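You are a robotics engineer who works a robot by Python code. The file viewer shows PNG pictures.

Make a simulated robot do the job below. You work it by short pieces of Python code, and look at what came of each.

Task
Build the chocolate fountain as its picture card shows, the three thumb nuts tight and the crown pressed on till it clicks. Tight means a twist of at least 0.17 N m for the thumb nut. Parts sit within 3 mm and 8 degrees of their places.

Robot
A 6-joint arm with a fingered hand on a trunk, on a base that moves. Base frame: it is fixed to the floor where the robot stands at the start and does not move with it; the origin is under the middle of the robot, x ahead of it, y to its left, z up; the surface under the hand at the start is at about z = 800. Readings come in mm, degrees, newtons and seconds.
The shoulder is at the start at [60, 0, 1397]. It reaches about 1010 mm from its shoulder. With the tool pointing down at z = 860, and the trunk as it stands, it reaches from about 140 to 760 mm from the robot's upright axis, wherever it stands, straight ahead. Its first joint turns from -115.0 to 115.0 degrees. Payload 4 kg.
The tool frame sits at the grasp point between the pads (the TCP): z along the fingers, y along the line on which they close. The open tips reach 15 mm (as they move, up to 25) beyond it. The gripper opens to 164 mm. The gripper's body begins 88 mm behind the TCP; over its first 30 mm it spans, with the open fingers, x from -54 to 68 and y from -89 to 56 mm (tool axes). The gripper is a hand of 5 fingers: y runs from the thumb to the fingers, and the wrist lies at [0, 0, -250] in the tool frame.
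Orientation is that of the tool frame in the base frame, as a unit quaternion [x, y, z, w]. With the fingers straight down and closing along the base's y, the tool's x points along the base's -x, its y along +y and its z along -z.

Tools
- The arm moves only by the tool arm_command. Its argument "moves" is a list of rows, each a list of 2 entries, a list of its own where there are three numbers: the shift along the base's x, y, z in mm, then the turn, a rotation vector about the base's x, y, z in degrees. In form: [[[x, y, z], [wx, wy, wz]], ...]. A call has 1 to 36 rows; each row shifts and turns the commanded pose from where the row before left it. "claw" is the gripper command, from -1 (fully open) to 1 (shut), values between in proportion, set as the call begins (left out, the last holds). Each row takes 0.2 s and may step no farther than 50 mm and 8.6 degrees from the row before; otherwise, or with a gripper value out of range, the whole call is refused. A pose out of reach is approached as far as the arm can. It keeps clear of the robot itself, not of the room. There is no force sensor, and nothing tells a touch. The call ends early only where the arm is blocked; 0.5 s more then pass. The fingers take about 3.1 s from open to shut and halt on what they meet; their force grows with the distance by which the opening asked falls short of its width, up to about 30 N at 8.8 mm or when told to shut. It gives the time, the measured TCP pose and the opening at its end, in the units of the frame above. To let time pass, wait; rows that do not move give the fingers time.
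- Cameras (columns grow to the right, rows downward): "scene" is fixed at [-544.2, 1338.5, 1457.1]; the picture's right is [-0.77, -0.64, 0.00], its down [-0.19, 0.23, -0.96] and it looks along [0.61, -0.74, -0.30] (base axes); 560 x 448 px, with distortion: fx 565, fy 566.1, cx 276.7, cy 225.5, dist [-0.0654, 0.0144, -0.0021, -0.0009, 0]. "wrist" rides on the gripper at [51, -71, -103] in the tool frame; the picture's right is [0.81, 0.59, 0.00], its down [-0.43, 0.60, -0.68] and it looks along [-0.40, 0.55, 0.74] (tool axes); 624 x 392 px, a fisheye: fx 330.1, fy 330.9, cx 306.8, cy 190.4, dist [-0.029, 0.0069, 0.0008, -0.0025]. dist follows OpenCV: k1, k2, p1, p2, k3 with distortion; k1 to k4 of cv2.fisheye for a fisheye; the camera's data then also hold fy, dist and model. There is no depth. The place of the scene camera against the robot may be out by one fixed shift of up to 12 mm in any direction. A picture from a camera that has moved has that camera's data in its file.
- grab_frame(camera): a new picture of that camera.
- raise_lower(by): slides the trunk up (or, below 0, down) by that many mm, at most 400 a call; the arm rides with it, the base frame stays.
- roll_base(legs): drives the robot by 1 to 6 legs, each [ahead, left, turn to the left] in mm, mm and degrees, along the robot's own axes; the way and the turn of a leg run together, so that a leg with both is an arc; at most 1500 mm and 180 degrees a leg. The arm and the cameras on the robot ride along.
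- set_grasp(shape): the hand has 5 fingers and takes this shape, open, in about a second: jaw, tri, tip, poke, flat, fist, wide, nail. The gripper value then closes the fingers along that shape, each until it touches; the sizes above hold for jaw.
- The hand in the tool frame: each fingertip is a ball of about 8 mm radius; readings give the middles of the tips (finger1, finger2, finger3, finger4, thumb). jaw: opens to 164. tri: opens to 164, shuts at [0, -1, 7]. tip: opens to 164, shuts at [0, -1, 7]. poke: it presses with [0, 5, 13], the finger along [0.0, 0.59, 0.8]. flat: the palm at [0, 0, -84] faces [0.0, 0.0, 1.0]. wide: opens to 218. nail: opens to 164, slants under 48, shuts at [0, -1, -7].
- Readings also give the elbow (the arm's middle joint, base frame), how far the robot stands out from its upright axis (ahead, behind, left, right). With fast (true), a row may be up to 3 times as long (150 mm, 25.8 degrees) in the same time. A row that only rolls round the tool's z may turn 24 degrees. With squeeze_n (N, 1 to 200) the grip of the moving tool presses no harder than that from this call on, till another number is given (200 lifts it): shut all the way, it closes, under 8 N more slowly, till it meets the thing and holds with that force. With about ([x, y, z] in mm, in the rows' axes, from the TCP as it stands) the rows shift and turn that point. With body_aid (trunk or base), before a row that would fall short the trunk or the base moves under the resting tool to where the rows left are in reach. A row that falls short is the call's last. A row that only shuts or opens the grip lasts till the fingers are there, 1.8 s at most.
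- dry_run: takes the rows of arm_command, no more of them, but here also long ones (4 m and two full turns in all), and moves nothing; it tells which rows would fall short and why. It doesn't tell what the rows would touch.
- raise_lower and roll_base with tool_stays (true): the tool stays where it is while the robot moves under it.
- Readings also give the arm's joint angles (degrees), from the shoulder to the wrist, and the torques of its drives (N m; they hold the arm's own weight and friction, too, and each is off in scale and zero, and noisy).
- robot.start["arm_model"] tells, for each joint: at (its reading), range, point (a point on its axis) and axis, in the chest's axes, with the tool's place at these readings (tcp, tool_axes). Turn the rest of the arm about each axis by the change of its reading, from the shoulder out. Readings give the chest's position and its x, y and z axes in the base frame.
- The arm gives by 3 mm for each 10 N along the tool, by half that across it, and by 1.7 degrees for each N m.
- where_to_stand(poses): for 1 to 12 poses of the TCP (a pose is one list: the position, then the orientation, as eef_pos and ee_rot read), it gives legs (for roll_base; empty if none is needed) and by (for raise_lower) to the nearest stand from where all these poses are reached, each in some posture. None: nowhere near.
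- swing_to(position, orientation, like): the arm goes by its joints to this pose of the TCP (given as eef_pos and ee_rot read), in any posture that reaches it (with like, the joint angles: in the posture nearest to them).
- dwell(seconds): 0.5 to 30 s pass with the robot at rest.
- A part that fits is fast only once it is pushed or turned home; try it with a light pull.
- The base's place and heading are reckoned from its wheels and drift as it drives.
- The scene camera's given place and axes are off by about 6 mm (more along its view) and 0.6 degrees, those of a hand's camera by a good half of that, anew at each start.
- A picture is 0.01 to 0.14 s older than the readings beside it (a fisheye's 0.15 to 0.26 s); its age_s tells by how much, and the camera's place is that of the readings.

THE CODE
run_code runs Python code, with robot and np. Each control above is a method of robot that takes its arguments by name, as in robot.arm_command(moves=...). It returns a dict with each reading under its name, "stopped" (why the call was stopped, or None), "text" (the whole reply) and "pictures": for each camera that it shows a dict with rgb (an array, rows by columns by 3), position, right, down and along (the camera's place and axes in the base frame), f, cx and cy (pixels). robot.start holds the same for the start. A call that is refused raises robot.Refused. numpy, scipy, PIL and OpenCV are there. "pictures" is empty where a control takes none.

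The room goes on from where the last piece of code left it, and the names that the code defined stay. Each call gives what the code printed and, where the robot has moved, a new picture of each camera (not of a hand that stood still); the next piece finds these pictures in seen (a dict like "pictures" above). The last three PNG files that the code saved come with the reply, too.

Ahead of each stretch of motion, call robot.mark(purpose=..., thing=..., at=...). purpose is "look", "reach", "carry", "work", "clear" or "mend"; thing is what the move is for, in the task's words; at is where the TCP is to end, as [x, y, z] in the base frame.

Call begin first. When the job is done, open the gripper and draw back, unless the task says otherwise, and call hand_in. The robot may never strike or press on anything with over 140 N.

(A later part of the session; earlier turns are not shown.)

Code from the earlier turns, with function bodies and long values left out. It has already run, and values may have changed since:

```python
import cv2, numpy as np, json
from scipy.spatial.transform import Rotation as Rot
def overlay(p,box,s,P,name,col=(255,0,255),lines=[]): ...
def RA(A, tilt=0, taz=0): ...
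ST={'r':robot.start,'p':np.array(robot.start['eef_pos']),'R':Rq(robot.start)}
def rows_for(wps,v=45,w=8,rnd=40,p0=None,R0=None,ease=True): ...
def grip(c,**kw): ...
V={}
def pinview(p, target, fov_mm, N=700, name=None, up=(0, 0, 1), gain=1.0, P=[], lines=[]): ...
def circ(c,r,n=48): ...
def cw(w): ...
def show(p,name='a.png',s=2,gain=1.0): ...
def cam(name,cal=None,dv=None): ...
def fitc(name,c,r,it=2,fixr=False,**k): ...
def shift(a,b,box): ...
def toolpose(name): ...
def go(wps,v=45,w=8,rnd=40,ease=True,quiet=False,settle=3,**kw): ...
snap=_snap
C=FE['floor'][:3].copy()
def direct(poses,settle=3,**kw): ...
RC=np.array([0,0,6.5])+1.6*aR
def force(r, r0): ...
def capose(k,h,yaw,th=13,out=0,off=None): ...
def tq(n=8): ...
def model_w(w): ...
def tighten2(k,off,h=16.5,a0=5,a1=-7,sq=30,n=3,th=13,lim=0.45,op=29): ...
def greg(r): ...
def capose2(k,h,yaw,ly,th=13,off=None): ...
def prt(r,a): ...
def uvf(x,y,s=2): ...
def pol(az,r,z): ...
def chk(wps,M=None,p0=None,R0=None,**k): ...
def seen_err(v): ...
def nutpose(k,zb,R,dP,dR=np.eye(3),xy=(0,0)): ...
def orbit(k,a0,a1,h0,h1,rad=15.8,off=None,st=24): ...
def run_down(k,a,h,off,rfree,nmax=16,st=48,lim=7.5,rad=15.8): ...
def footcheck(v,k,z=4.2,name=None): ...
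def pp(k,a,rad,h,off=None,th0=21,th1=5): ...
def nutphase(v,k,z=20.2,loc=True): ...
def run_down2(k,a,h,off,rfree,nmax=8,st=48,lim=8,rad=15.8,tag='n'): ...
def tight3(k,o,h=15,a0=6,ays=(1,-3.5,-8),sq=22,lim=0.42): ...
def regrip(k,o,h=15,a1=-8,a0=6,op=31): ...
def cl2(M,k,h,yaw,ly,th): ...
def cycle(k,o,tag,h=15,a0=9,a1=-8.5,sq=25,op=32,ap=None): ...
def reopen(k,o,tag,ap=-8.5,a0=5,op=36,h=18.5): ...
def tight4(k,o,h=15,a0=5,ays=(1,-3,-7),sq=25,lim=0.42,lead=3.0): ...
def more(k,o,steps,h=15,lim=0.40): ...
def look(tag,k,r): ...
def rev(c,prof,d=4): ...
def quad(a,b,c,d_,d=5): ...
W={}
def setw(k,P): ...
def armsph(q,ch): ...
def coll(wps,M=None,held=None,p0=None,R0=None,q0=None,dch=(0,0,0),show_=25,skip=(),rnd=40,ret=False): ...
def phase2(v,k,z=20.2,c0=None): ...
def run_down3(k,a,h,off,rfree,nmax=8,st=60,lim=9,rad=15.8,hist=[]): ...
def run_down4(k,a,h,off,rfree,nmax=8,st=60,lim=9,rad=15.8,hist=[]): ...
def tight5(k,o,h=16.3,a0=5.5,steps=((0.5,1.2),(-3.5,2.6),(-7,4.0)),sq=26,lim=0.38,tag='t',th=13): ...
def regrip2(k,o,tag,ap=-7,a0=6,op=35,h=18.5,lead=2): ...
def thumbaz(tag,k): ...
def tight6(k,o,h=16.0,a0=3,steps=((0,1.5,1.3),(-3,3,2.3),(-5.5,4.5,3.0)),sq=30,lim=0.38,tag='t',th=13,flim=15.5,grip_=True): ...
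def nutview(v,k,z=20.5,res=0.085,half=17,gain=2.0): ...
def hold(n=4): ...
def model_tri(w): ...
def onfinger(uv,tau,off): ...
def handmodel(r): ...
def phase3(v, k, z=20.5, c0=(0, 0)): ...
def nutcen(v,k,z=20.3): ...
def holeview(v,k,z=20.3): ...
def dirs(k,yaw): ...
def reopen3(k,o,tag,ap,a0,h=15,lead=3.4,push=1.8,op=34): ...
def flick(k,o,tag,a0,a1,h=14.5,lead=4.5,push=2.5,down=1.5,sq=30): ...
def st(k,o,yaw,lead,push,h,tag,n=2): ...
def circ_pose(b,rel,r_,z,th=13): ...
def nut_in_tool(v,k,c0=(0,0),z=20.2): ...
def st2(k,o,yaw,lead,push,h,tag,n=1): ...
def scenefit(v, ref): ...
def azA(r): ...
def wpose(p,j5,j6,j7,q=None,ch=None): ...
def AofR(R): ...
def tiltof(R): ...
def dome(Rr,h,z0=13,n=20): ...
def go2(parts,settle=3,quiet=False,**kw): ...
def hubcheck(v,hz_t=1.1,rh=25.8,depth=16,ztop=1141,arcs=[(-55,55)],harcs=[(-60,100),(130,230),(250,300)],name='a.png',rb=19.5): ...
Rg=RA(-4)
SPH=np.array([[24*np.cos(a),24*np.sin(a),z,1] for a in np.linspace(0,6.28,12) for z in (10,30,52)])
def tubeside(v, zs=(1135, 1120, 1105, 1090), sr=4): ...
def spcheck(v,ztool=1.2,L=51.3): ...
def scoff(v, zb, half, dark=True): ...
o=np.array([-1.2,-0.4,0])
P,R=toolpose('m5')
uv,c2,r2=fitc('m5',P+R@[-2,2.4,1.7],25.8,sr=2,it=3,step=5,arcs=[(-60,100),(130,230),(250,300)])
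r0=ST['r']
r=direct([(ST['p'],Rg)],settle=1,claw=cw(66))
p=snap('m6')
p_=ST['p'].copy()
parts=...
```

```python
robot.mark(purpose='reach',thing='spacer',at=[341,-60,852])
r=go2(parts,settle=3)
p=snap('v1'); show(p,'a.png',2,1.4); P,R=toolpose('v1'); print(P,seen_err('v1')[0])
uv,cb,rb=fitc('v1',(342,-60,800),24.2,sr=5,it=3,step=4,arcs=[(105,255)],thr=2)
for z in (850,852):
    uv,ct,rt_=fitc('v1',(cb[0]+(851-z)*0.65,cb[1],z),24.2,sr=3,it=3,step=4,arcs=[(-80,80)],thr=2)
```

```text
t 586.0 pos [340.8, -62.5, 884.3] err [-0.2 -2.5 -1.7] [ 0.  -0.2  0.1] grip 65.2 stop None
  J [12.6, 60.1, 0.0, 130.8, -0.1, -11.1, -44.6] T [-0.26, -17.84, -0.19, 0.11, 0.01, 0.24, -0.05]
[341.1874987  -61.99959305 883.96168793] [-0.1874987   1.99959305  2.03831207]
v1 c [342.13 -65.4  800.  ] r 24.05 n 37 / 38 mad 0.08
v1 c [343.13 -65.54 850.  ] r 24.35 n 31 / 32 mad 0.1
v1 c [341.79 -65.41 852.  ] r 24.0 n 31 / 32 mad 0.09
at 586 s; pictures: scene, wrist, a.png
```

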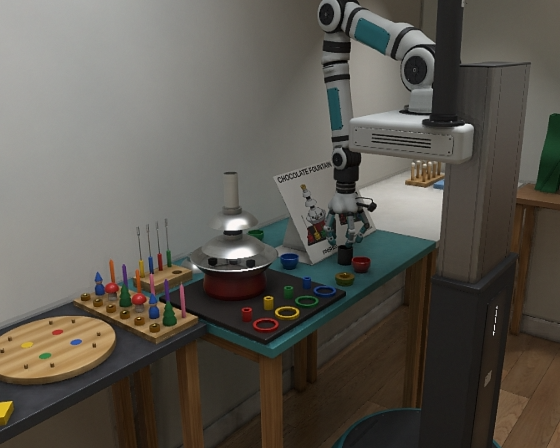

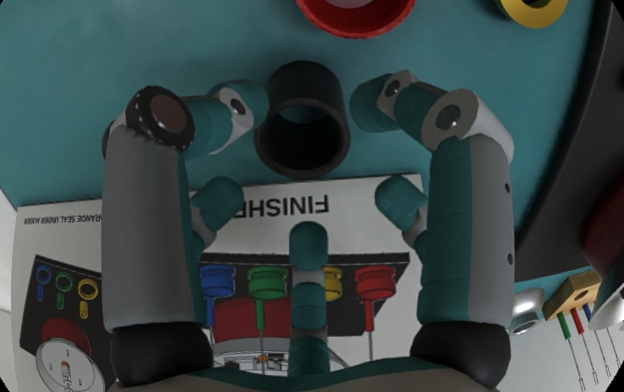

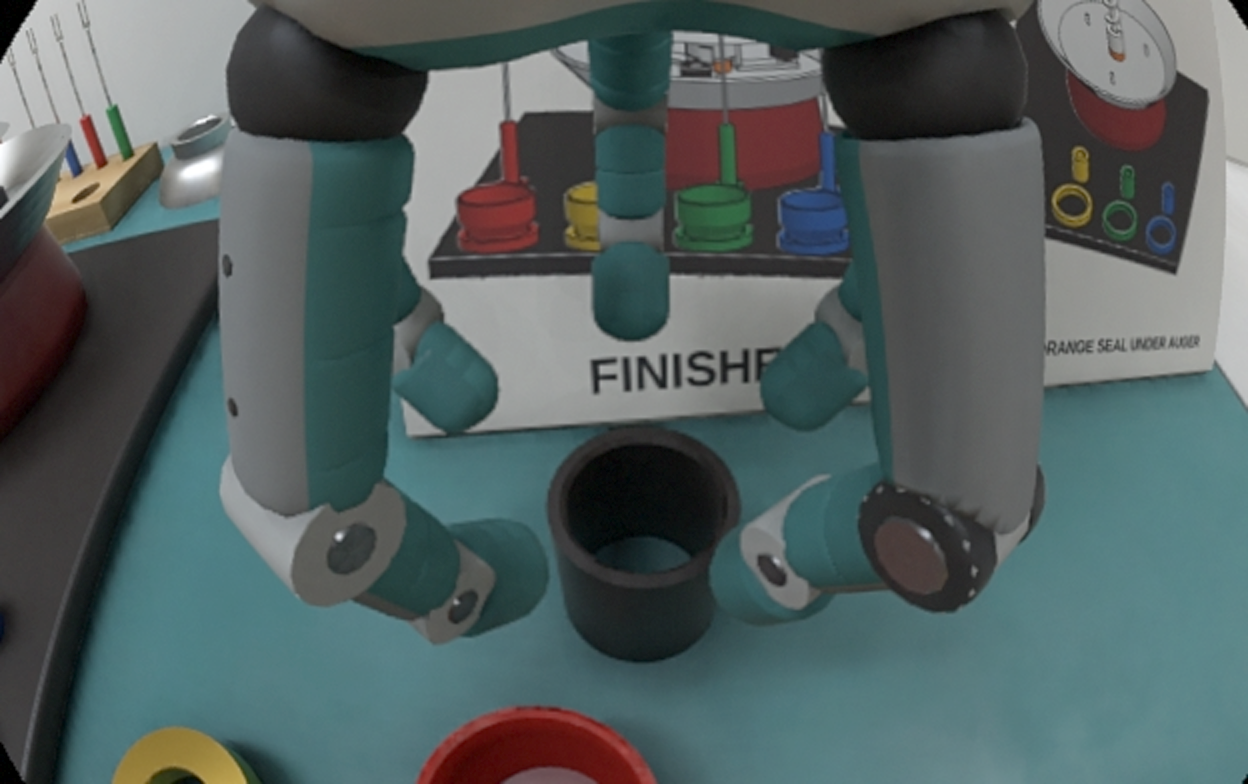

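```python
p_=ST['p'].copy()
r=go([(p_+[-1.0,-3.2,-14],Rg),(p_+[-1.0,-3.2,-33],Rg)],v=12,settle=1,rnd=6,quiet=True)
r=grip(1,squeeze_n=12)
p=snap('v2'); show(p,'a.png',2,1.4); P,R=toolpose('v2'); print('ring',P+R@RC)
uv,ct,rt_=fitc('v2',(342.1,-65.4,851.5),24.2,sr=3,it=3,step=4,thr=2); print(R.T@(ct-P))
W.pop('sp1',None)
p0=ST['p'].copy()
parts=[([(p0+[0,0,8],Rg)],8,8,0,False),([(p0+[2,2,60],Rg),(np.array([360,-30,990.]),Rg),(np.array([410,110,1180.]),Rg),(np.array([446,275,1224.]),Rg),(np.array([454.0,316.8,1216.]),Rg)],45,8,30,True),([(np.array([454.0,316.8,1202.]),Rg)],7,8,0,False)]
coll(sum([a[0] for a in parts],[]),held=SPH,show_=50);
```

```text
t 589.0 pos [342.7, -65.5, 850.8] err [ 2.7 -2.3 -2.2] [ 0.  -0.2  0.1] grip 42.7 stop None
  J [13.2, 66.0, 0.0, 126.6, -0.1, -12.9, -45.2] T [-0.29, -18.35, -0.74, 1.9, -0.03, 0.08, 0.06]
  tips [[27.7, -8.7, 6.0], [17.2, 23.4, 7.1], [-17.2, 22.8, 6.0], [-27.4, -9.6, 6.9], [-0.4, -29.4, 7.3]]
ring [343.86113575 -64.65726739 844.48969557]
v2 c [344.09 -64.78 851.5 ] r 24.43 n 77 / 85 mad 0.18
[-1.19162755  1.43716841 -0.50931472]
end [-39.  25. 108.   0.  47.   7.] min [-39.  11. 108.  -3. -12. -45.] max [ 13.  64. 141.   1.  48.   7.] step 5.3 err 0.0
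  tube/hand 8 @[454, 317, 1202]; table/hand 10 @[340, -63, 863]; cupR/hand 27 @[340, -63, 863]; card/hand 50 @[340, -63, 863]
at 589 s; pictures: scene, wrist, a.png
```

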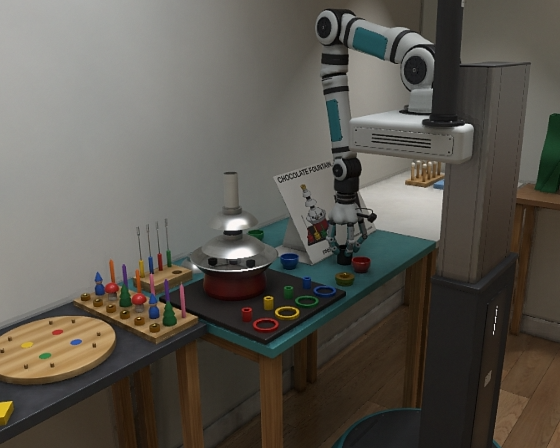

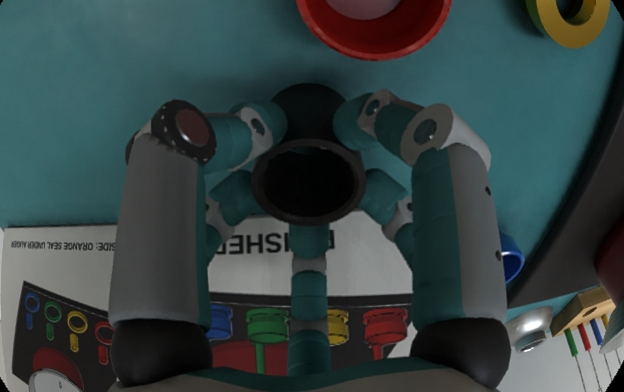

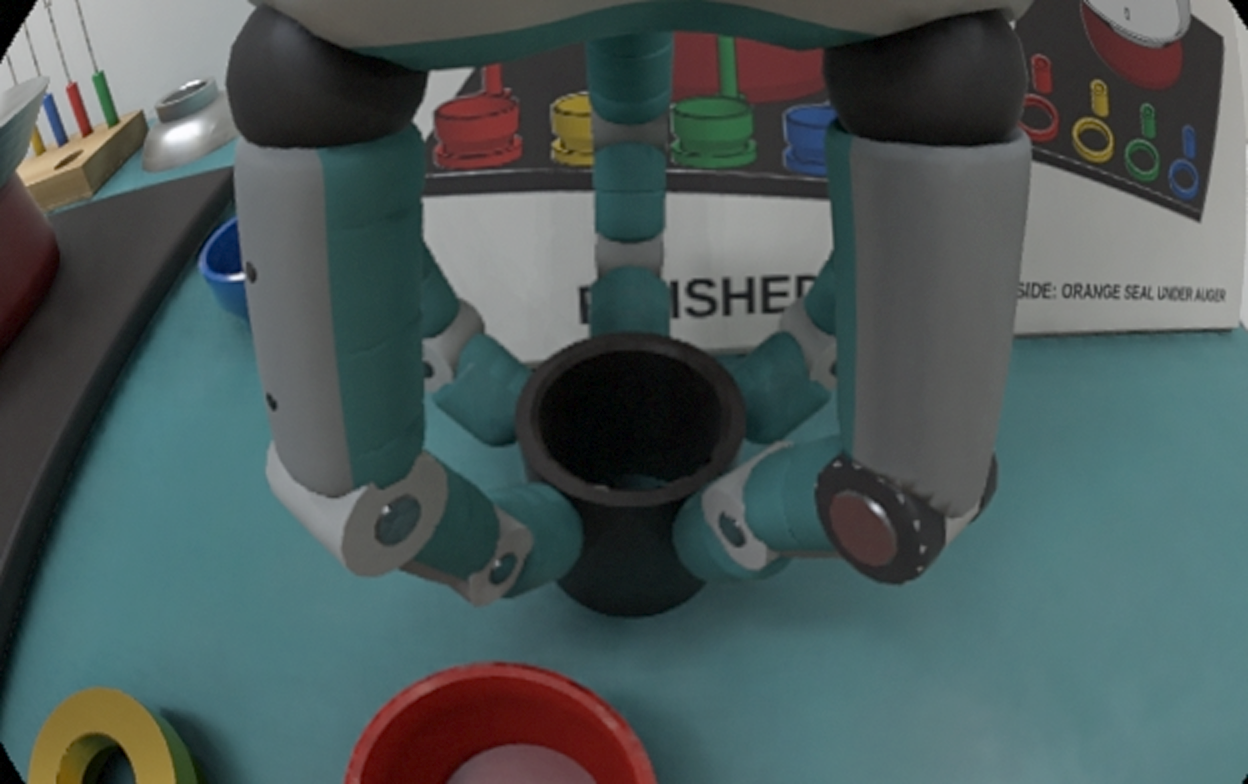

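```python
parts[-1]=([(np.array([454.0,316.8,1199.]),Rg)],7,8,0,False)
robot.mark(purpose='carry',thing='spacer',at=[454,317,1098])
r=go2(parts,settle=3)
def spcheck2(v,zt,zs=(1125,1110,1095,1080)):
    p=snap(v); s=snap('s_'+v,'scene'); P,R=toolpose(v); so=scoff('s_'+v,P[2]-40,24.2); ts=tubeside(v,zs=zs); print(so,ts)
    uv,ct,rt_=fitc(v,P+R@np.r_[-1.5,2.4,zt],24.2,sr=2.5,it=3,step=4,thr=2,arcs=[(-60,110),(150,210),(250,300)])
    uv,cb,_=fitc(v,ct+R@[0,0,51.4],24.2,sr=3,it=3,step=3,thr=2,arcs=[(125,235)],fixr=True); print(np.round(R.T@(ct-P),2),np.round(R.T@(cb-P),2))
    pinview(cam(v),cb,90,700,'a.png',gain=1.3,lines=[circ(cb,24.2),circ(ct,rt_)]);
    overlay(cam('s_'+v),(205,135,260,190),14,[],'b.png',lines=[circ((C[0],C[1],1141),18.5)]);
spcheck2('v3',-0.3)
```

```text
t 594.3 pos [451.9, 315.1, 1198.0] err [-2.1 -1.7 -1. ] [ 0.  -0.2  0.1] grip 42.7 stop None
  J [-38.7, 24.6, 0.0, 109.2, -0.1, 46.0, 6.6] T [0.07, -18.57, -0.41, -8.24, -0.02, -0.03, 0.11]
(np.float64(1.8), np.float64(23.95), array([-0.72, -0.7 ,  0.  ])) ([(1125, np.float64(-0.45), np.float64(15.7)), (1110, np.float64(-0.85), np.float64(21.55)), (1095, np.float64(-0.25), np.float64(19.5)), (1080, np.float64(-0.25), np.float64(19.45))], array([0.05188087, 0.99865328, 0.        ]))
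v3 c [ 454.55  315.15 1198.65] r 24.45 n 66 / 68 mad 0.12
v3 c [ 454.41  315.27 1147.25] r 24.2 n 34 / 36 mad 0.07
[-1.82  1.5  -0.3 ] [-1.53  1.28 51.1 ]
at 594 s; pictures: scene, wrist, a.png, b.png
```

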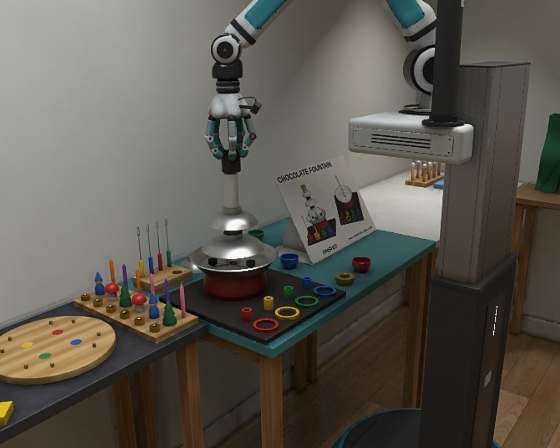

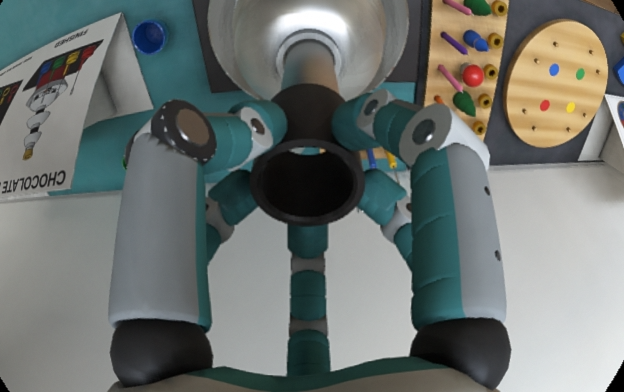

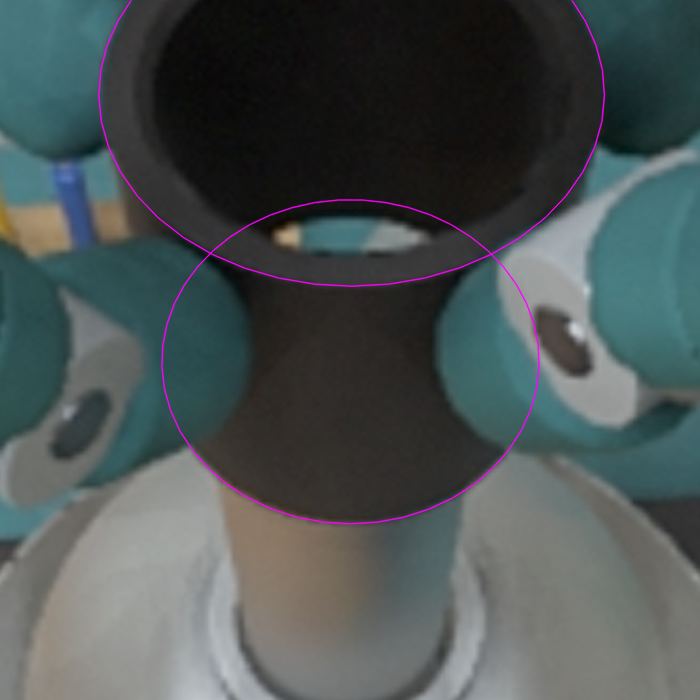

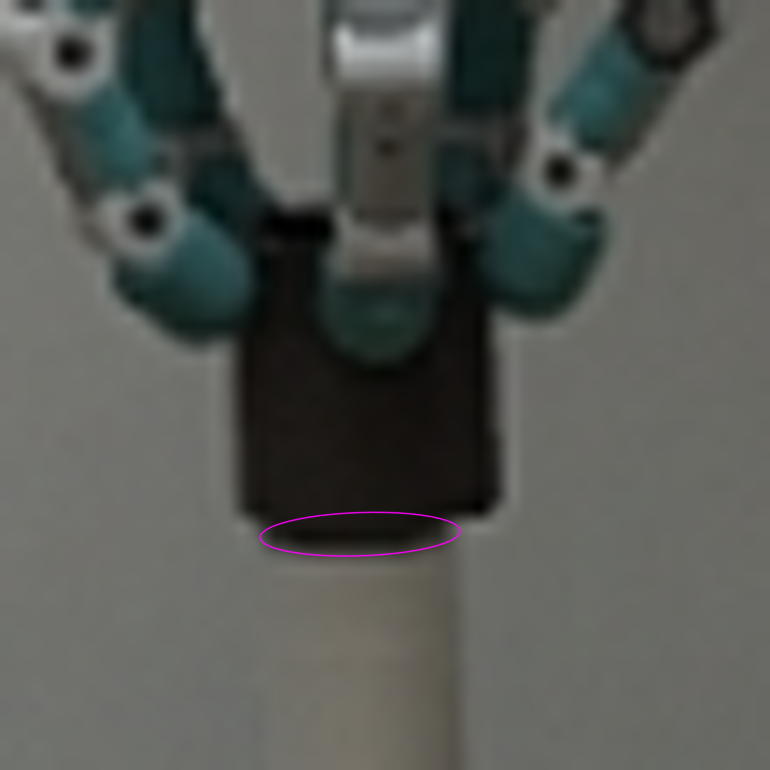

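```python
r0=ST['r']; p_=ST['p'].copy(); o=np.array([1.5,1.0,0])
r=direct([(p_+o+[0,0,-1.5],Rg),(p_+o+[0,0,-4.5],Rg),(p_+o+[0,0,-8.5],Rg),(p_+o+[0,0,-13],Rg)],settle=2)
print(force(r,r0),r['fingertips'])
spcheck2('v4',-0.3,zs=(1095,1080))
```

```text
t 595.8 pos [454.9, 317.1, 1184.4] err [-0.6 -0.7 -1.6] [0.  0.  0.1] grip 42.5 stop None
  J [-38.6, 26.3, 0.0, 109.0, -0.1, 44.5, 6.6] T [-0.32, -19.1, -0.56, -6.77, -0.03, 0.03, 0.01]
[0.4 0.2 1.2] [[27.7, -8.7, 6.0], [17.2, 23.4, 7.1], [-17.2, 22.8, 6.0], [-27.4, -9.6, 6.9], [-0.4, -29.4, 7.3]]
(np.float64(-0.88), np.float64(23.79), array([-0.72, -0.7 ,  0.  ])) ([(1095, np.float64(0.6), np.float64(19.5)), (1080, np.float64(0.6), np.float64(19.25))], array([0.0754125 , 0.99715242, 0.        ]))
v4 c [ 457.63  316.93 1183.79] r 24.44 n 67 / 68 mad 0.12
v4 c [ 457.43  317.07 1132.39] r 24.2 n 36 / 36 mad 0.08
[-1.82  1.47 -0.3 ] [-1.49  1.32 51.1 ]
at 596 s; pictures: scene, wrist, a.png, b.png
```

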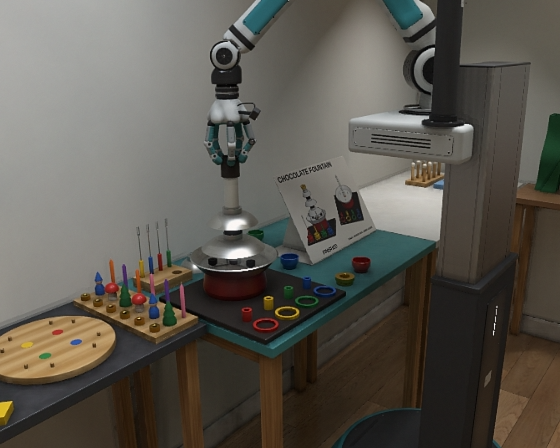

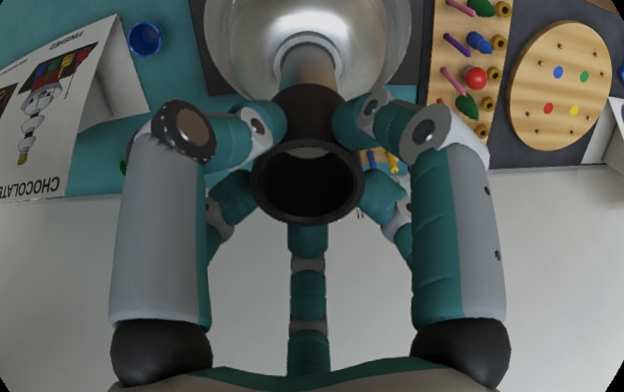

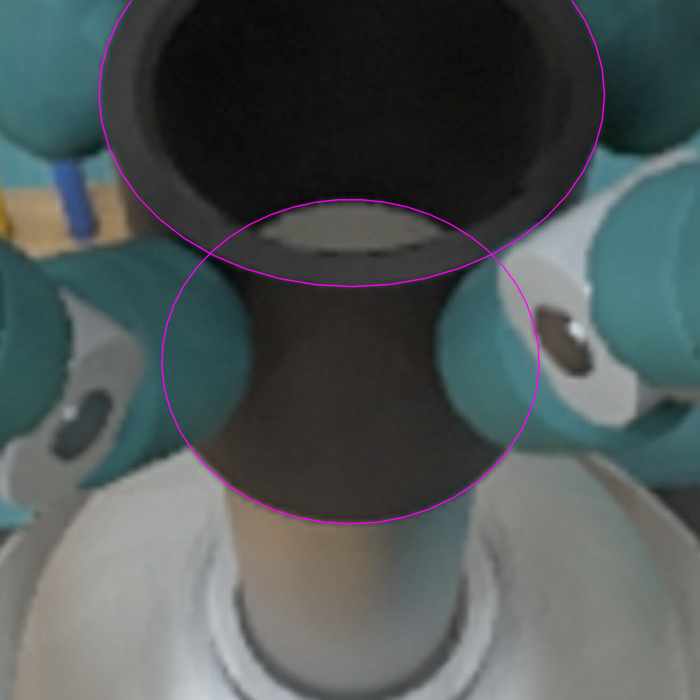

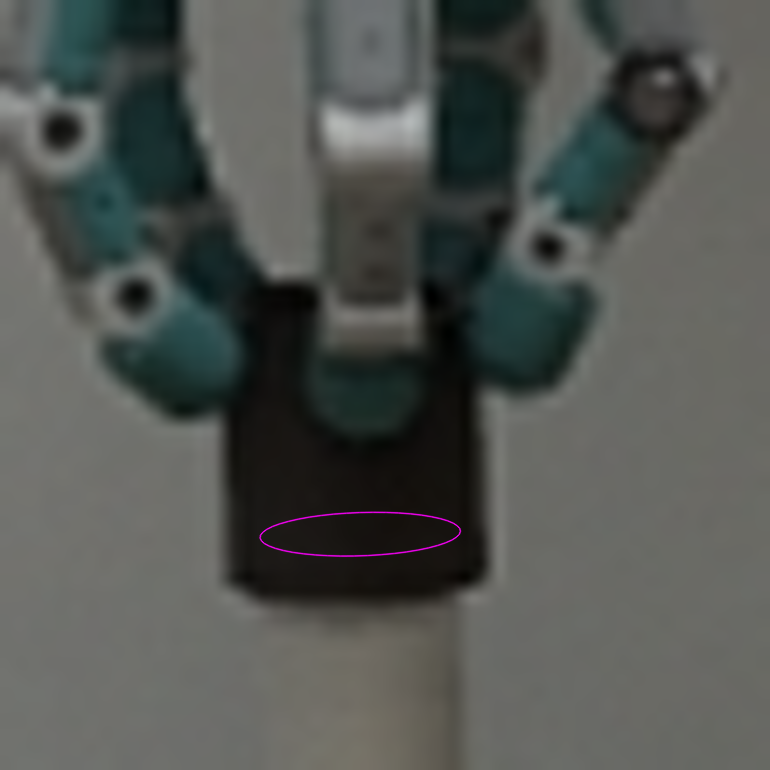

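```python
r0=ST['r']; p_=ST['p'].copy()
r=go([(np.array([455.4,317.4,1108.]),Rg),(np.array([455.4,317.4,1101.]),Rg)],v=18,settle=1,rnd=5)
print(force(r,r0),r['fingertips'])
robot.mark(purpose='clear',thing='spacer',at=[455,317,1168])
r=direct([(ST['p'],Rg)],settle=1,claw=cw(66))
p=snap('v5'); show(p,'a.png',2,1.2)
s=snap('s_v5','scene'); overlay(cam('s_v5'),(180,150,290,290),7,[],'b.png',lines=[circ((C[0],C[1],1099),24.2),circ((C[0],C[1],1047.5),26)]);
p_=ST['p'].copy()
setw('spT2',rev(C,[(24.2,1047),(24.2,1099)]))
for A in (-4,-22,-40,14):
    parts=[([(np.array([p_[0],p_[1],1168.]),Rg)],32,8,0,True),([(np.array([495,305,1182.]),Rg),(np.array([660,245,1150.]),RA(A)),(np.array([690,243,1020.]),RA(A)),(np.array([690,246,878.]),RA(A)),(np.array([690,247,843.]),RA(A))],47,8,40,True)]
    print(A); coll(sum([a[0] for a in parts],[]),show_=70,M=model_w(66),skip=('small',));
```

```text
t 597.4 pos [453.9, 316.2, 1099.3] err [-1.5 -1.2 -1.7] [ 0.  -0.2  0.1] grip 42.7 stop None
  J [-38.6, 35.9, 0.0, 109.0, -0.1, 34.9, 6.6] T [-0.57, -16.86, -0.14, -5.17, -0.12, 0.34, 0.08]
[0.7 1.  3.6] [[27.7, -8.7, 6.0], [17.2, 23.4, 7.1], [-17.2, 22.8, 6.0], [-27.4, -9.6, 6.9], [-0.4, -29.4, 7.3]]
t 599.1 pos [454.7, 315.0, 1097.5] err [-0.7 -2.4 -3.5] [0.  0.  0.1] grip 64.0 stop None
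  J [-38.6, 36.0, 0.0, 109.0, -0.1, 34.8, 6.6] T [-0.64, -20.35, -0.21, -7.04, -0.06, 0.1, 0.04]
-4
end [-21.  94.  38.   0.  48. -11.] min [-39.  29.  38.   0.  37. -11.] max [-21.  94. 109.   0.  54.   7.] step 2.7 err 0.0
  spT2/hand 8 @[455, 317, 1111]; tube/hand 10 @[455, 317, 1121]; forkG/hand 21 @[690, 247, 843]; rack/hand 24 @[690, 247, 843]; wall/hand 25 @[690, 245, 923]; table/hand 28 @[690, 247, 843]; bowl/hand 30 @[690, 247, 843]; midT/hand 51 @[455, 317, 1111]; wall/arm 53 @[690, 247, 843]; forkR/hand 54 @[690, 247, 843]; bigT/hand 56 @[690, 247, 843]; forkG/arm 61 @[690, 247, 843]; spT1/hand 67 @[455, 317, 1111]
-22
end [-21.  94.  38.   0.  48.   7.] min [-39.  29.  38.   0.  37.   3.] max [-21.  94. 109.   0.  54.   9.] step 2.7 err 0.0
  spT2/hand 8 @[455, 317, 1111]; tube/hand 10 @[455, 317, 1121]; rack/hand 27 @[690, 247, 843]; table/hand 28 @[690, 247, 843]; bowl/hand 28 @[690, 247, 843]; wall/hand 30 @[690, 247, 843]; forkG/hand 34 @[690, 247, 843]; midT/hand 51 @[455, 317, 1111]; wall/arm 53 @[690, 247, 843]; bigT/hand 53 @[690, 247, 843]; forkG/arm 61 @[690, 247, 843]; forkR/hand 67 @[690, 247, 843]; spT1/hand 67 @[455, 317, 1111]
-40
end [-21.  94.  38.   0.  48.  25.] min [-39.  29.  38.   0.  37.   3.] max [-21.  94. 109.   0.  54.  27.] step 2.7 err 0.0
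  spT2/hand 8 @[455, 317, 1111]; tube/hand 10 @[455, 317, 1121]; rack/hand 23 @[690, 247, 843]; table/hand 28 @[690, 247, 843]; forkG/hand 29 @[690, 247, 843]; wall/hand 35 @[690, 247, 843]; bowl/hand 36 @[690, 247, 843]; midT/hand 51 @[455, 317, 1111]; wall/arm 53 @[690, 247, 843]; forkR/hand 58 @[690, 247, 843]; forkG/arm 61 @[690, 247, 843]; bigT/hand 63 @[690, 247, 843]; spT1/hand 67 @[455, 317, 1111]
14
end [-21.  94.  38.   0.  48. -29.] min [-39.  29.  38.   0.  37. -29.] max [-21.  94. 109.   0.  54.   7.] step 2.7 err 0.0
  spT2/hand 8 @[455, 317, 1111]; tube/hand 10 @[455, 317, 1121]; forkG/hand 17 @[690, 247, 843]; rack/hand 20 @[690, 247, 843]; wall/hand 27 @[690, 244, 963]; table/hand 28 @[690, 247, 843]; bowl/hand 42 @[690, 247, 843]; forkR/hand 49 @[690, 247, 843]; midT/hand 51 @[455, 317, 1111]; wall/arm 53 @[690, 247, 843]; forkG/arm 61 @[690, 247, 843]; spT1/hand 67 @[455, 317, 1111]
at 599 s; pictures: scene, wrist, a.png, b.png
```

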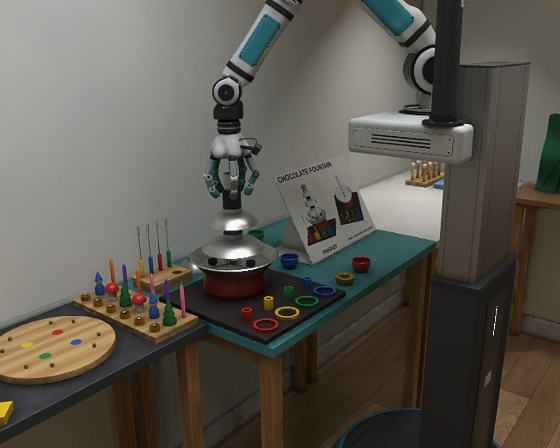

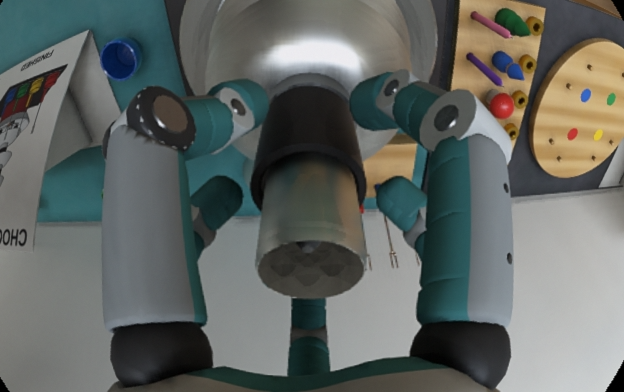

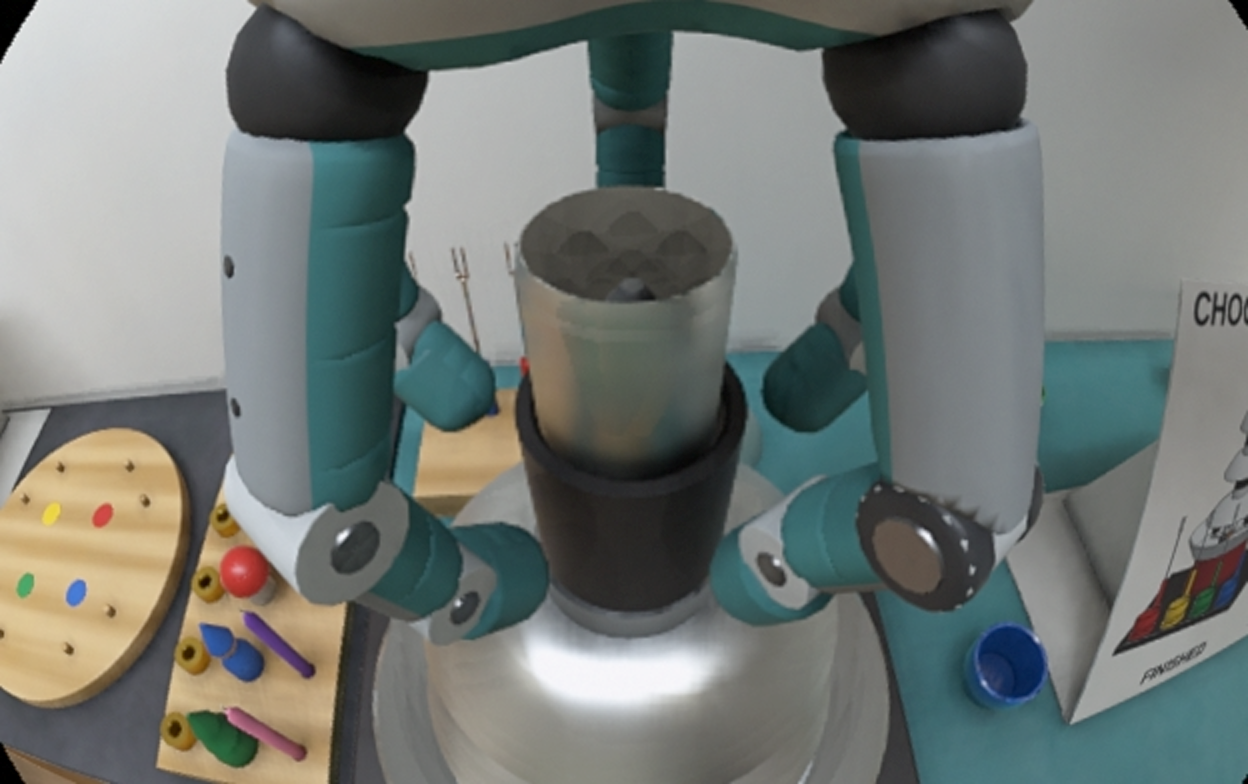

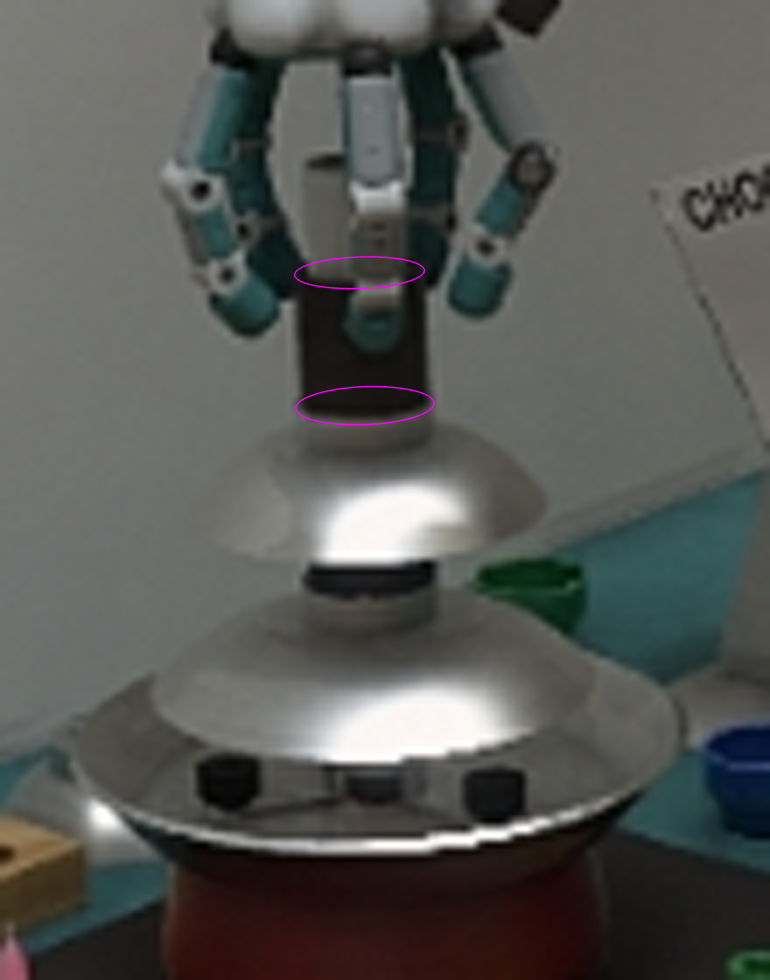

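```python
Rs=RA(-28)
parts=[([(np.array([p_[0],p_[1],1168.]),Rg)],32,8,0,True),([(np.array([495,305,1182.]),Rg),(np.array([660,245,1150.]),Rs),(np.array([689,243,1020.]),Rs),(np.array([689,246,880.]),Rs)],45,8,40,True)]
rows,_=rows_for(sum([a[0] for a in parts],[])+[(np.array([691,249,842.]),Rs)],45,8,0); print(robot.dry_run(moves=rows)['text'][:200])
robot.mark(purpose='reach',thing='small tier',at=[690,247,843])
r=go2(parts,settle=3)
p=snap('k1'); show(p,'a.png',2,1.2); P,R=toolpose('k1'); print(P,seen_err('k1')[0],np.degrees(Rot.from_matrix(seen_err('k1')[1]).as_rotvec()))
```

```text
every row is in reach
fingertips at the last pose, as now bent (base frame): [[673.0, 285.0, 833.0], [722.0, 277.0, 833.0], [727.0, 229.0, 833.0], [684.0, 208.0, 833.0], [651.0, 242.0, 833.0]]
t 603.2 pos [688.2, 247.6, 877.9] err [-0.8  1.6 -2.1] [ 0.  -0.3  0.2] grip 63.9 stop None
  J [-21.4, 85.6, 0.0, 48.9, 0.0, 45.1, 13.3] T [-0.12, -28.54, -0.82, -7.52, -0.09, -0.09, 0.02]
[687.65385148 247.54031433 877.96783904] [ 1.34614852 -1.54031433  2.03216096] [-0.00624206  0.35128547 -0.27442183]
at 603 s; pictures: scene, wrist, a.png
```

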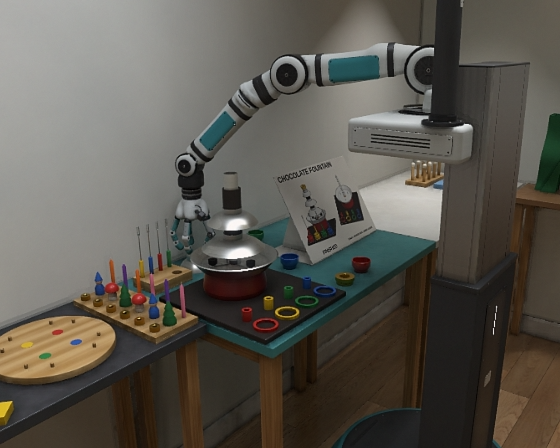

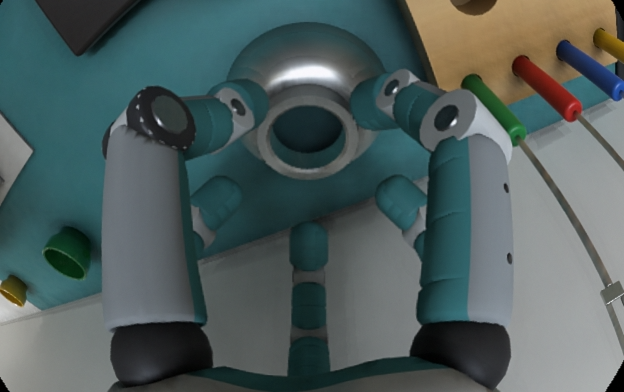

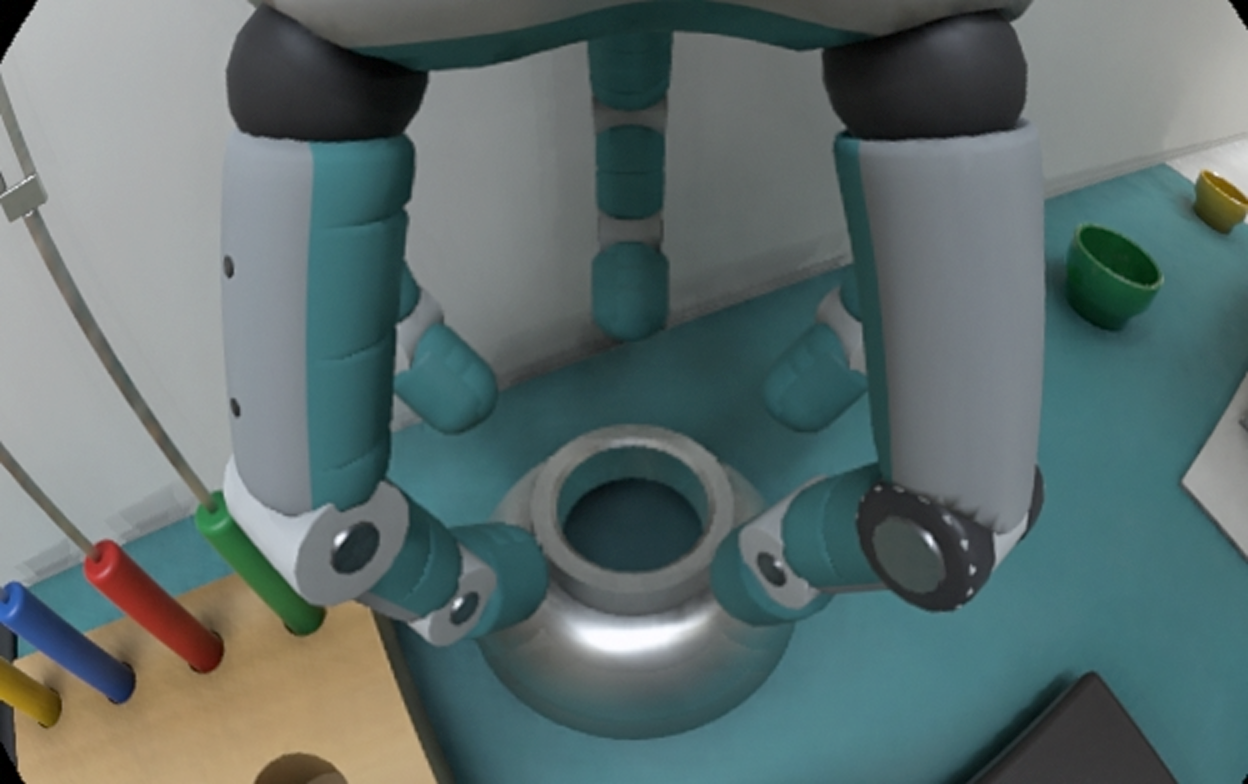

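```python
uv,c0,r0=fitc('k1',(691,246,801),48,sr=6,it=3,step=3,arcs=[(85,225)])
for z in (840,842,844):
    uv,c1,r1=fitc('k1',(c0[0],c0[1],z),19.5,sr=2,it=3,step=4,pol=1)
    uv,c2,r2=fitc('k1',c1,26,sr=1.5,it=3,step=4,arcs=[(-100,40),(120,185)],thr=1.5)
print(P+R@RC)
```

```text
k1 c [690.31 245.68 801.  ] r 51.51 n 45 / 46 mad 0.09
k1 c [690.37 245.55 840.  ] r 19.76 n 77 / 87 mad 0.2
k1 c [691.66 245.02 840.  ] r 26.21 n 50 / 51 mad 0.11
k1 c [689.18 246.17 842.  ] r 19.48 n 78 / 88 mad 0.2
k1 c [690.46 245.65 842.  ] r 25.84 n 50 / 51 mad 0.11
k1 c [688.   246.79 844.  ] r 19.2 n 79 / 88 mad 0.2
k1 c [689.26 246.28 844.  ] r 25.47 n 50 / 51 mad 0.11
[689.10994925 246.79671051 871.47655206]
at 603 s; pictures: none, as the robot has not moved
```

```python
p_=ST['p'].copy()
r=go([(p_+[-0.5,-0.8,-14],Rs),(p_+[-0.5,-0.8,-34.7],Rs)],v=10,settle=2,rnd=5)
p=snap('k2'); P,R=toolpose('k2'); print('ring',P+R@RC)
uv,c2,r2=fitc('k2',(690.3,245.7,842.2),25.8,sr=4,it=3,step=4,thr=1.5); print(R.T@(c2-P), c2-(P+R@RC))
show(p,'a.png',2,1.2)
```

```text
t 604.7 pos [689.6, 244.1, 844.3] err [ 1.1 -1.1 -1. ] [-0.2 -0.   0.3] grip 63.9 stop None
  J [-21.2, 92.0, 0.0, 41.5, 0.0, 46.2, 13.0] T [-0.23, -28.31, -0.04, -8.02, -0.1, 0.0, -0.02]
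ring [691.4242464  243.16951637 837.24684894]
k2 c [691.75 245.08 842.2 ] r 25.77 n 86 / 89 mad 0.11
[0.90615071 1.90542052 1.54890047] [0.32609044 1.91225971 4.95315106]
at 605 s; pictures: scene, wrist, a.png
```

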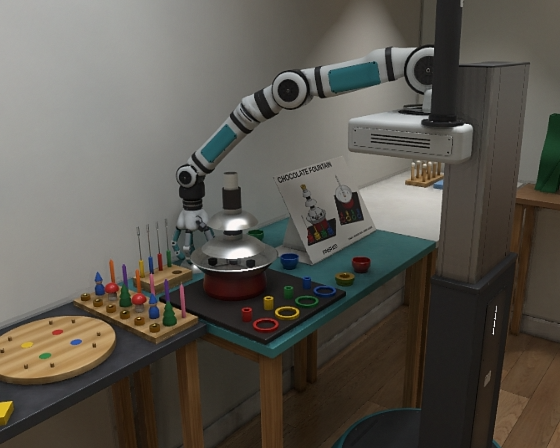

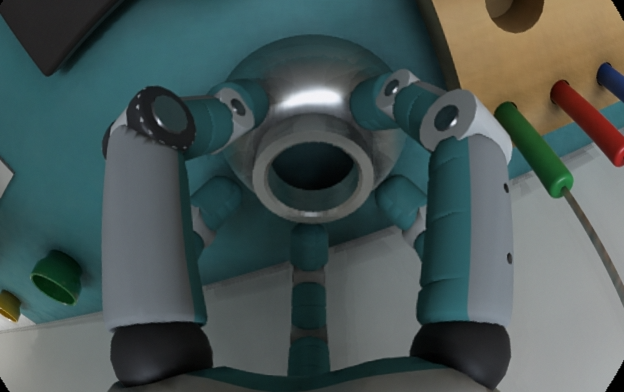

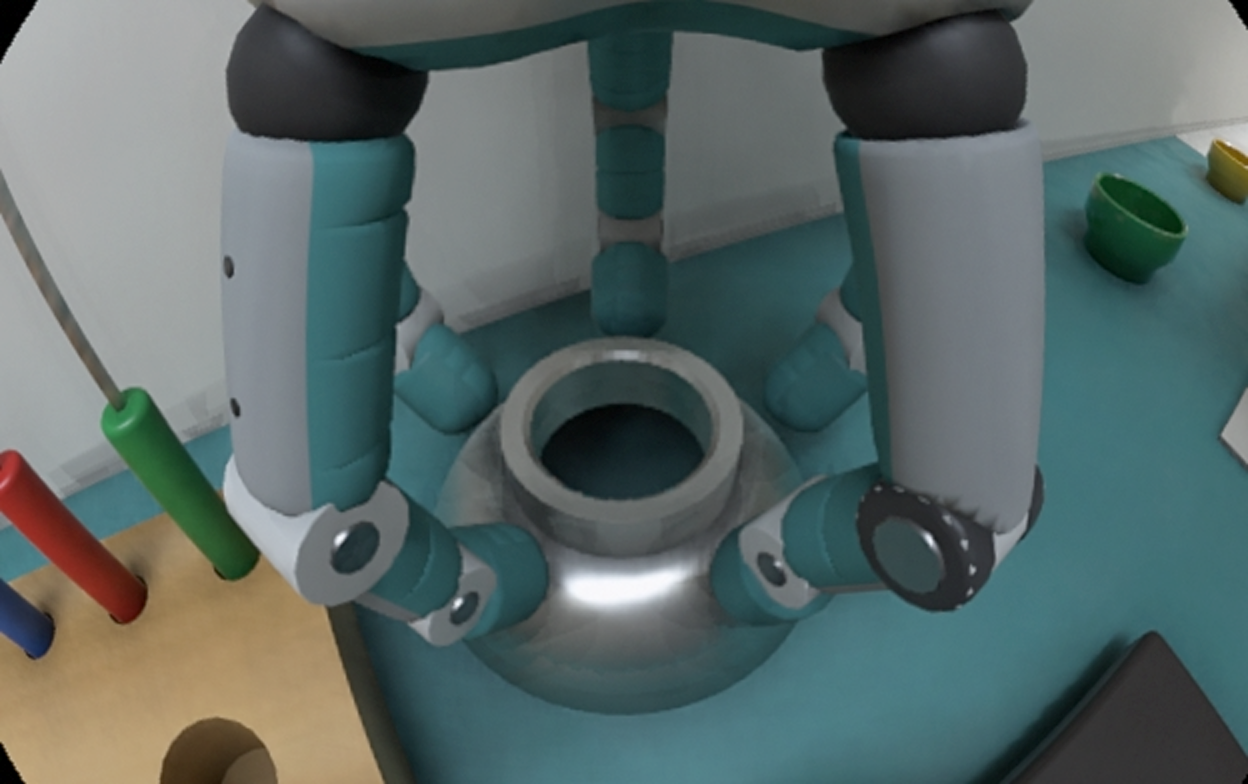

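```python
r=grip(1,squeeze_n=20)
p=snap('k3'); P,R=toolpose('k3'); print('ring',P+R@RC)
uv,c2,r2=fitc('k3',(691.5,244,842.2),25.8,sr=4,it=3,step=4,thr=1.5); print(R.T@(c2-P))
show(p,'a.png',2,1.2)
W.pop('small',None)
p0=ST['p'].copy()
parts=[([(p0+[0,0,8],Rs)],8,8,0,False),([(p0+[0,-2,60],Rs),(np.array([686,243,1030.]),Rs),(np.array([620,260,1185.]),RA(-18)),(np.array([500,305,1210.]),Rg),(np.array([454.3,316.8,1202.]),Rg)],42,8,30,True),([(np.array([454.3,316.8,1166.]),Rg)],12,8,0,False)]
coll(sum([a[0] for a in parts],[]),held=dome(52,42),show_=50);
```

```text
t 606.4 pos [689.5, 244.1, 844.0] err [ 1.  -1.1 -1.3] [-0.2 -0.   0.3] grip 45.2 stop None
  J [-21.2, 92.0, 0.0, 41.5, 0.0, 46.2, 13.1] T [-0.14, -29.35, -0.16, -8.07, -0.1, 0.11, 0.09]
  tips [[30.4, -9.1, 6.3], [17.8, 25.0, 7.1], [-17.9, 26.0, 6.3], [-28.3, -9.0, 5.8], [0.5, -28.9, 5.9]]
ring [691.43796924 243.17617218 836.95416622]
k3 c [692.07 243.93 842.2 ] r 25.83 n 68 / 81 mad 0.18
[-0.28017842  2.04166349  1.25675072]
end [-39.  29. 109.   0.  42.   7.] min [-39.  26.  42.   0.  42.   3.] max [-21.  91. 109.   0.  54.  13.] step 2.2 err 0.0
  tube/hand 7 @[454, 317, 1166]; table/hand 11 @[688, 245, 855]; rack/hand 21 @[688, 245, 865]; spT2/hand 35 @[454, 317, 1166]; forkG/hand 35 @[688, 245, 855]; wall/hand 36 @[688, 244, 875]; bowl/hand 37 @[688, 245, 855]
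at 606 s; pictures: scene, wrist, a.png
```

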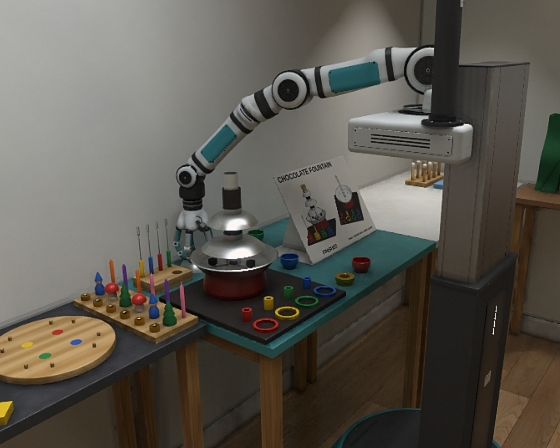

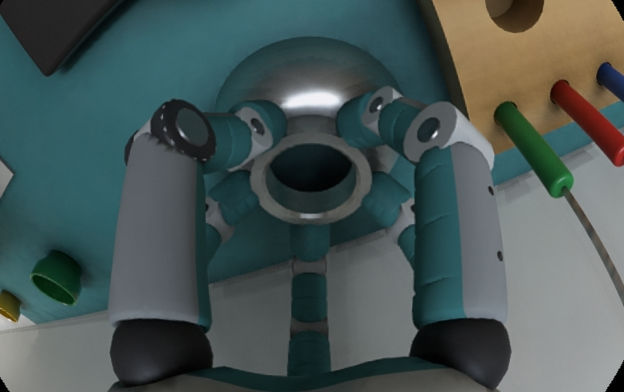

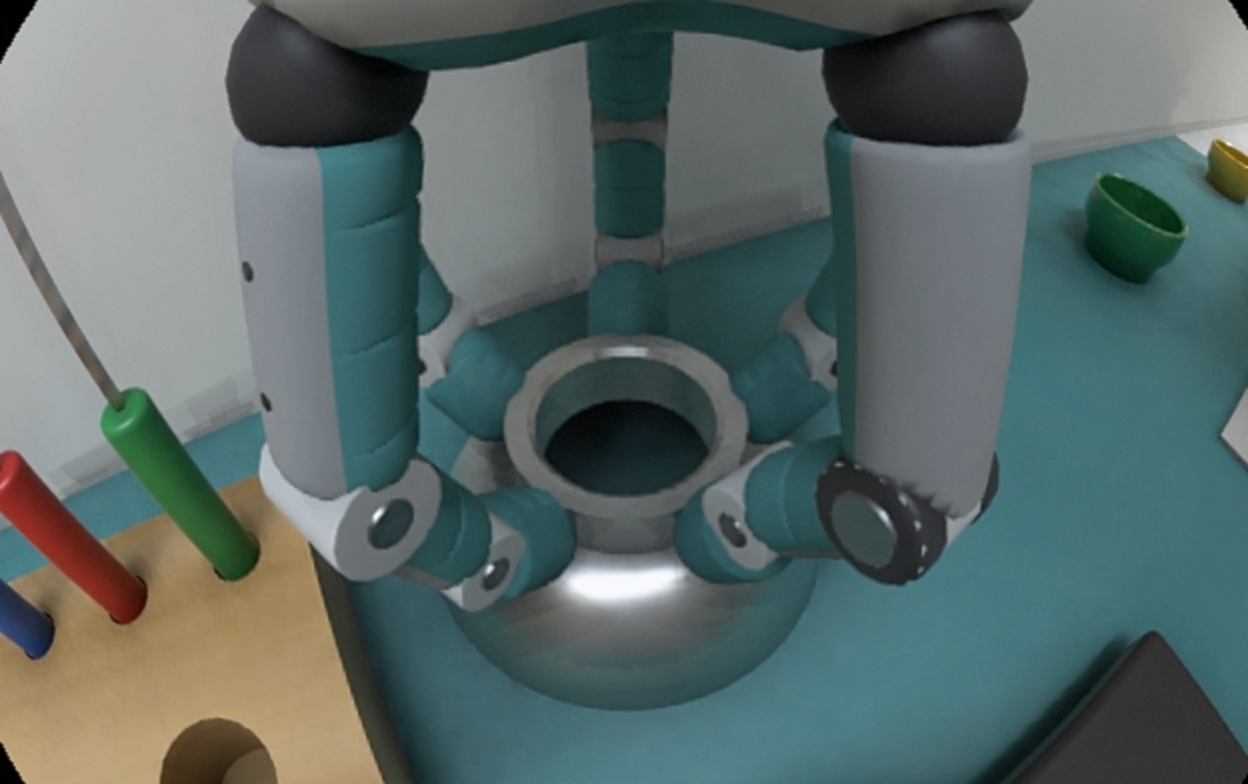

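```python
parts=[([(p0+[0,0,8],Rs)],8,8,0,False),([(p0+[0,-2,60],Rs),(np.array([686,243,1030.]),Rs),(np.array([620,260,1185.]),RA(-18)),(np.array([500,305,1210.]),Rg),(np.array([454.6,316.2,1202.]),Rg)],42,8,30,True),([(np.array([454.6,316.2,1166.]),Rg)],12,8,0,False)]
robot.mark(purpose='carry',thing='small tier',at=[455,316,1117])
r=go2(parts,settle=3)
p=snap('k4'); d=hubcheck('k4',hz_t=1.3)
s=snap('s_k4','scene'); print(shift('s_m4','s_k4',(210,100,262,128))); overlay(cam('s_k4'),(200,160,265,195),14,[],'b.png',lines=[circ((C[0],C[1],1121),51.5)]);
```

```text
t 610.7 pos [453.2, 316.7, 1163.8] err [-1.4  0.5 -2.2] [ 0.3 -0.  -0.1] grip 45.2 stop None
  J [-38.5, 28.3, 0.0, 109.7, 0.4, 41.6, 6.2] T [0.43, -19.54, -0.36, -8.64, -0.17, 0.07, 0.02]
k4 c [ 455.75  317.   1161.8 ] r 25.82 n 47 / 57 mad 0.21
k4 c [ 460.19  314.88 1141.  ] r 18.4 n 25 / 25 mad 0.44
tube - bore bottom [ 4.41 -2.21 -4.8 ]
[ 0.49 -0.07  1.  ]
at 611 s; pictures: scene, wrist, a.png, b.png
```

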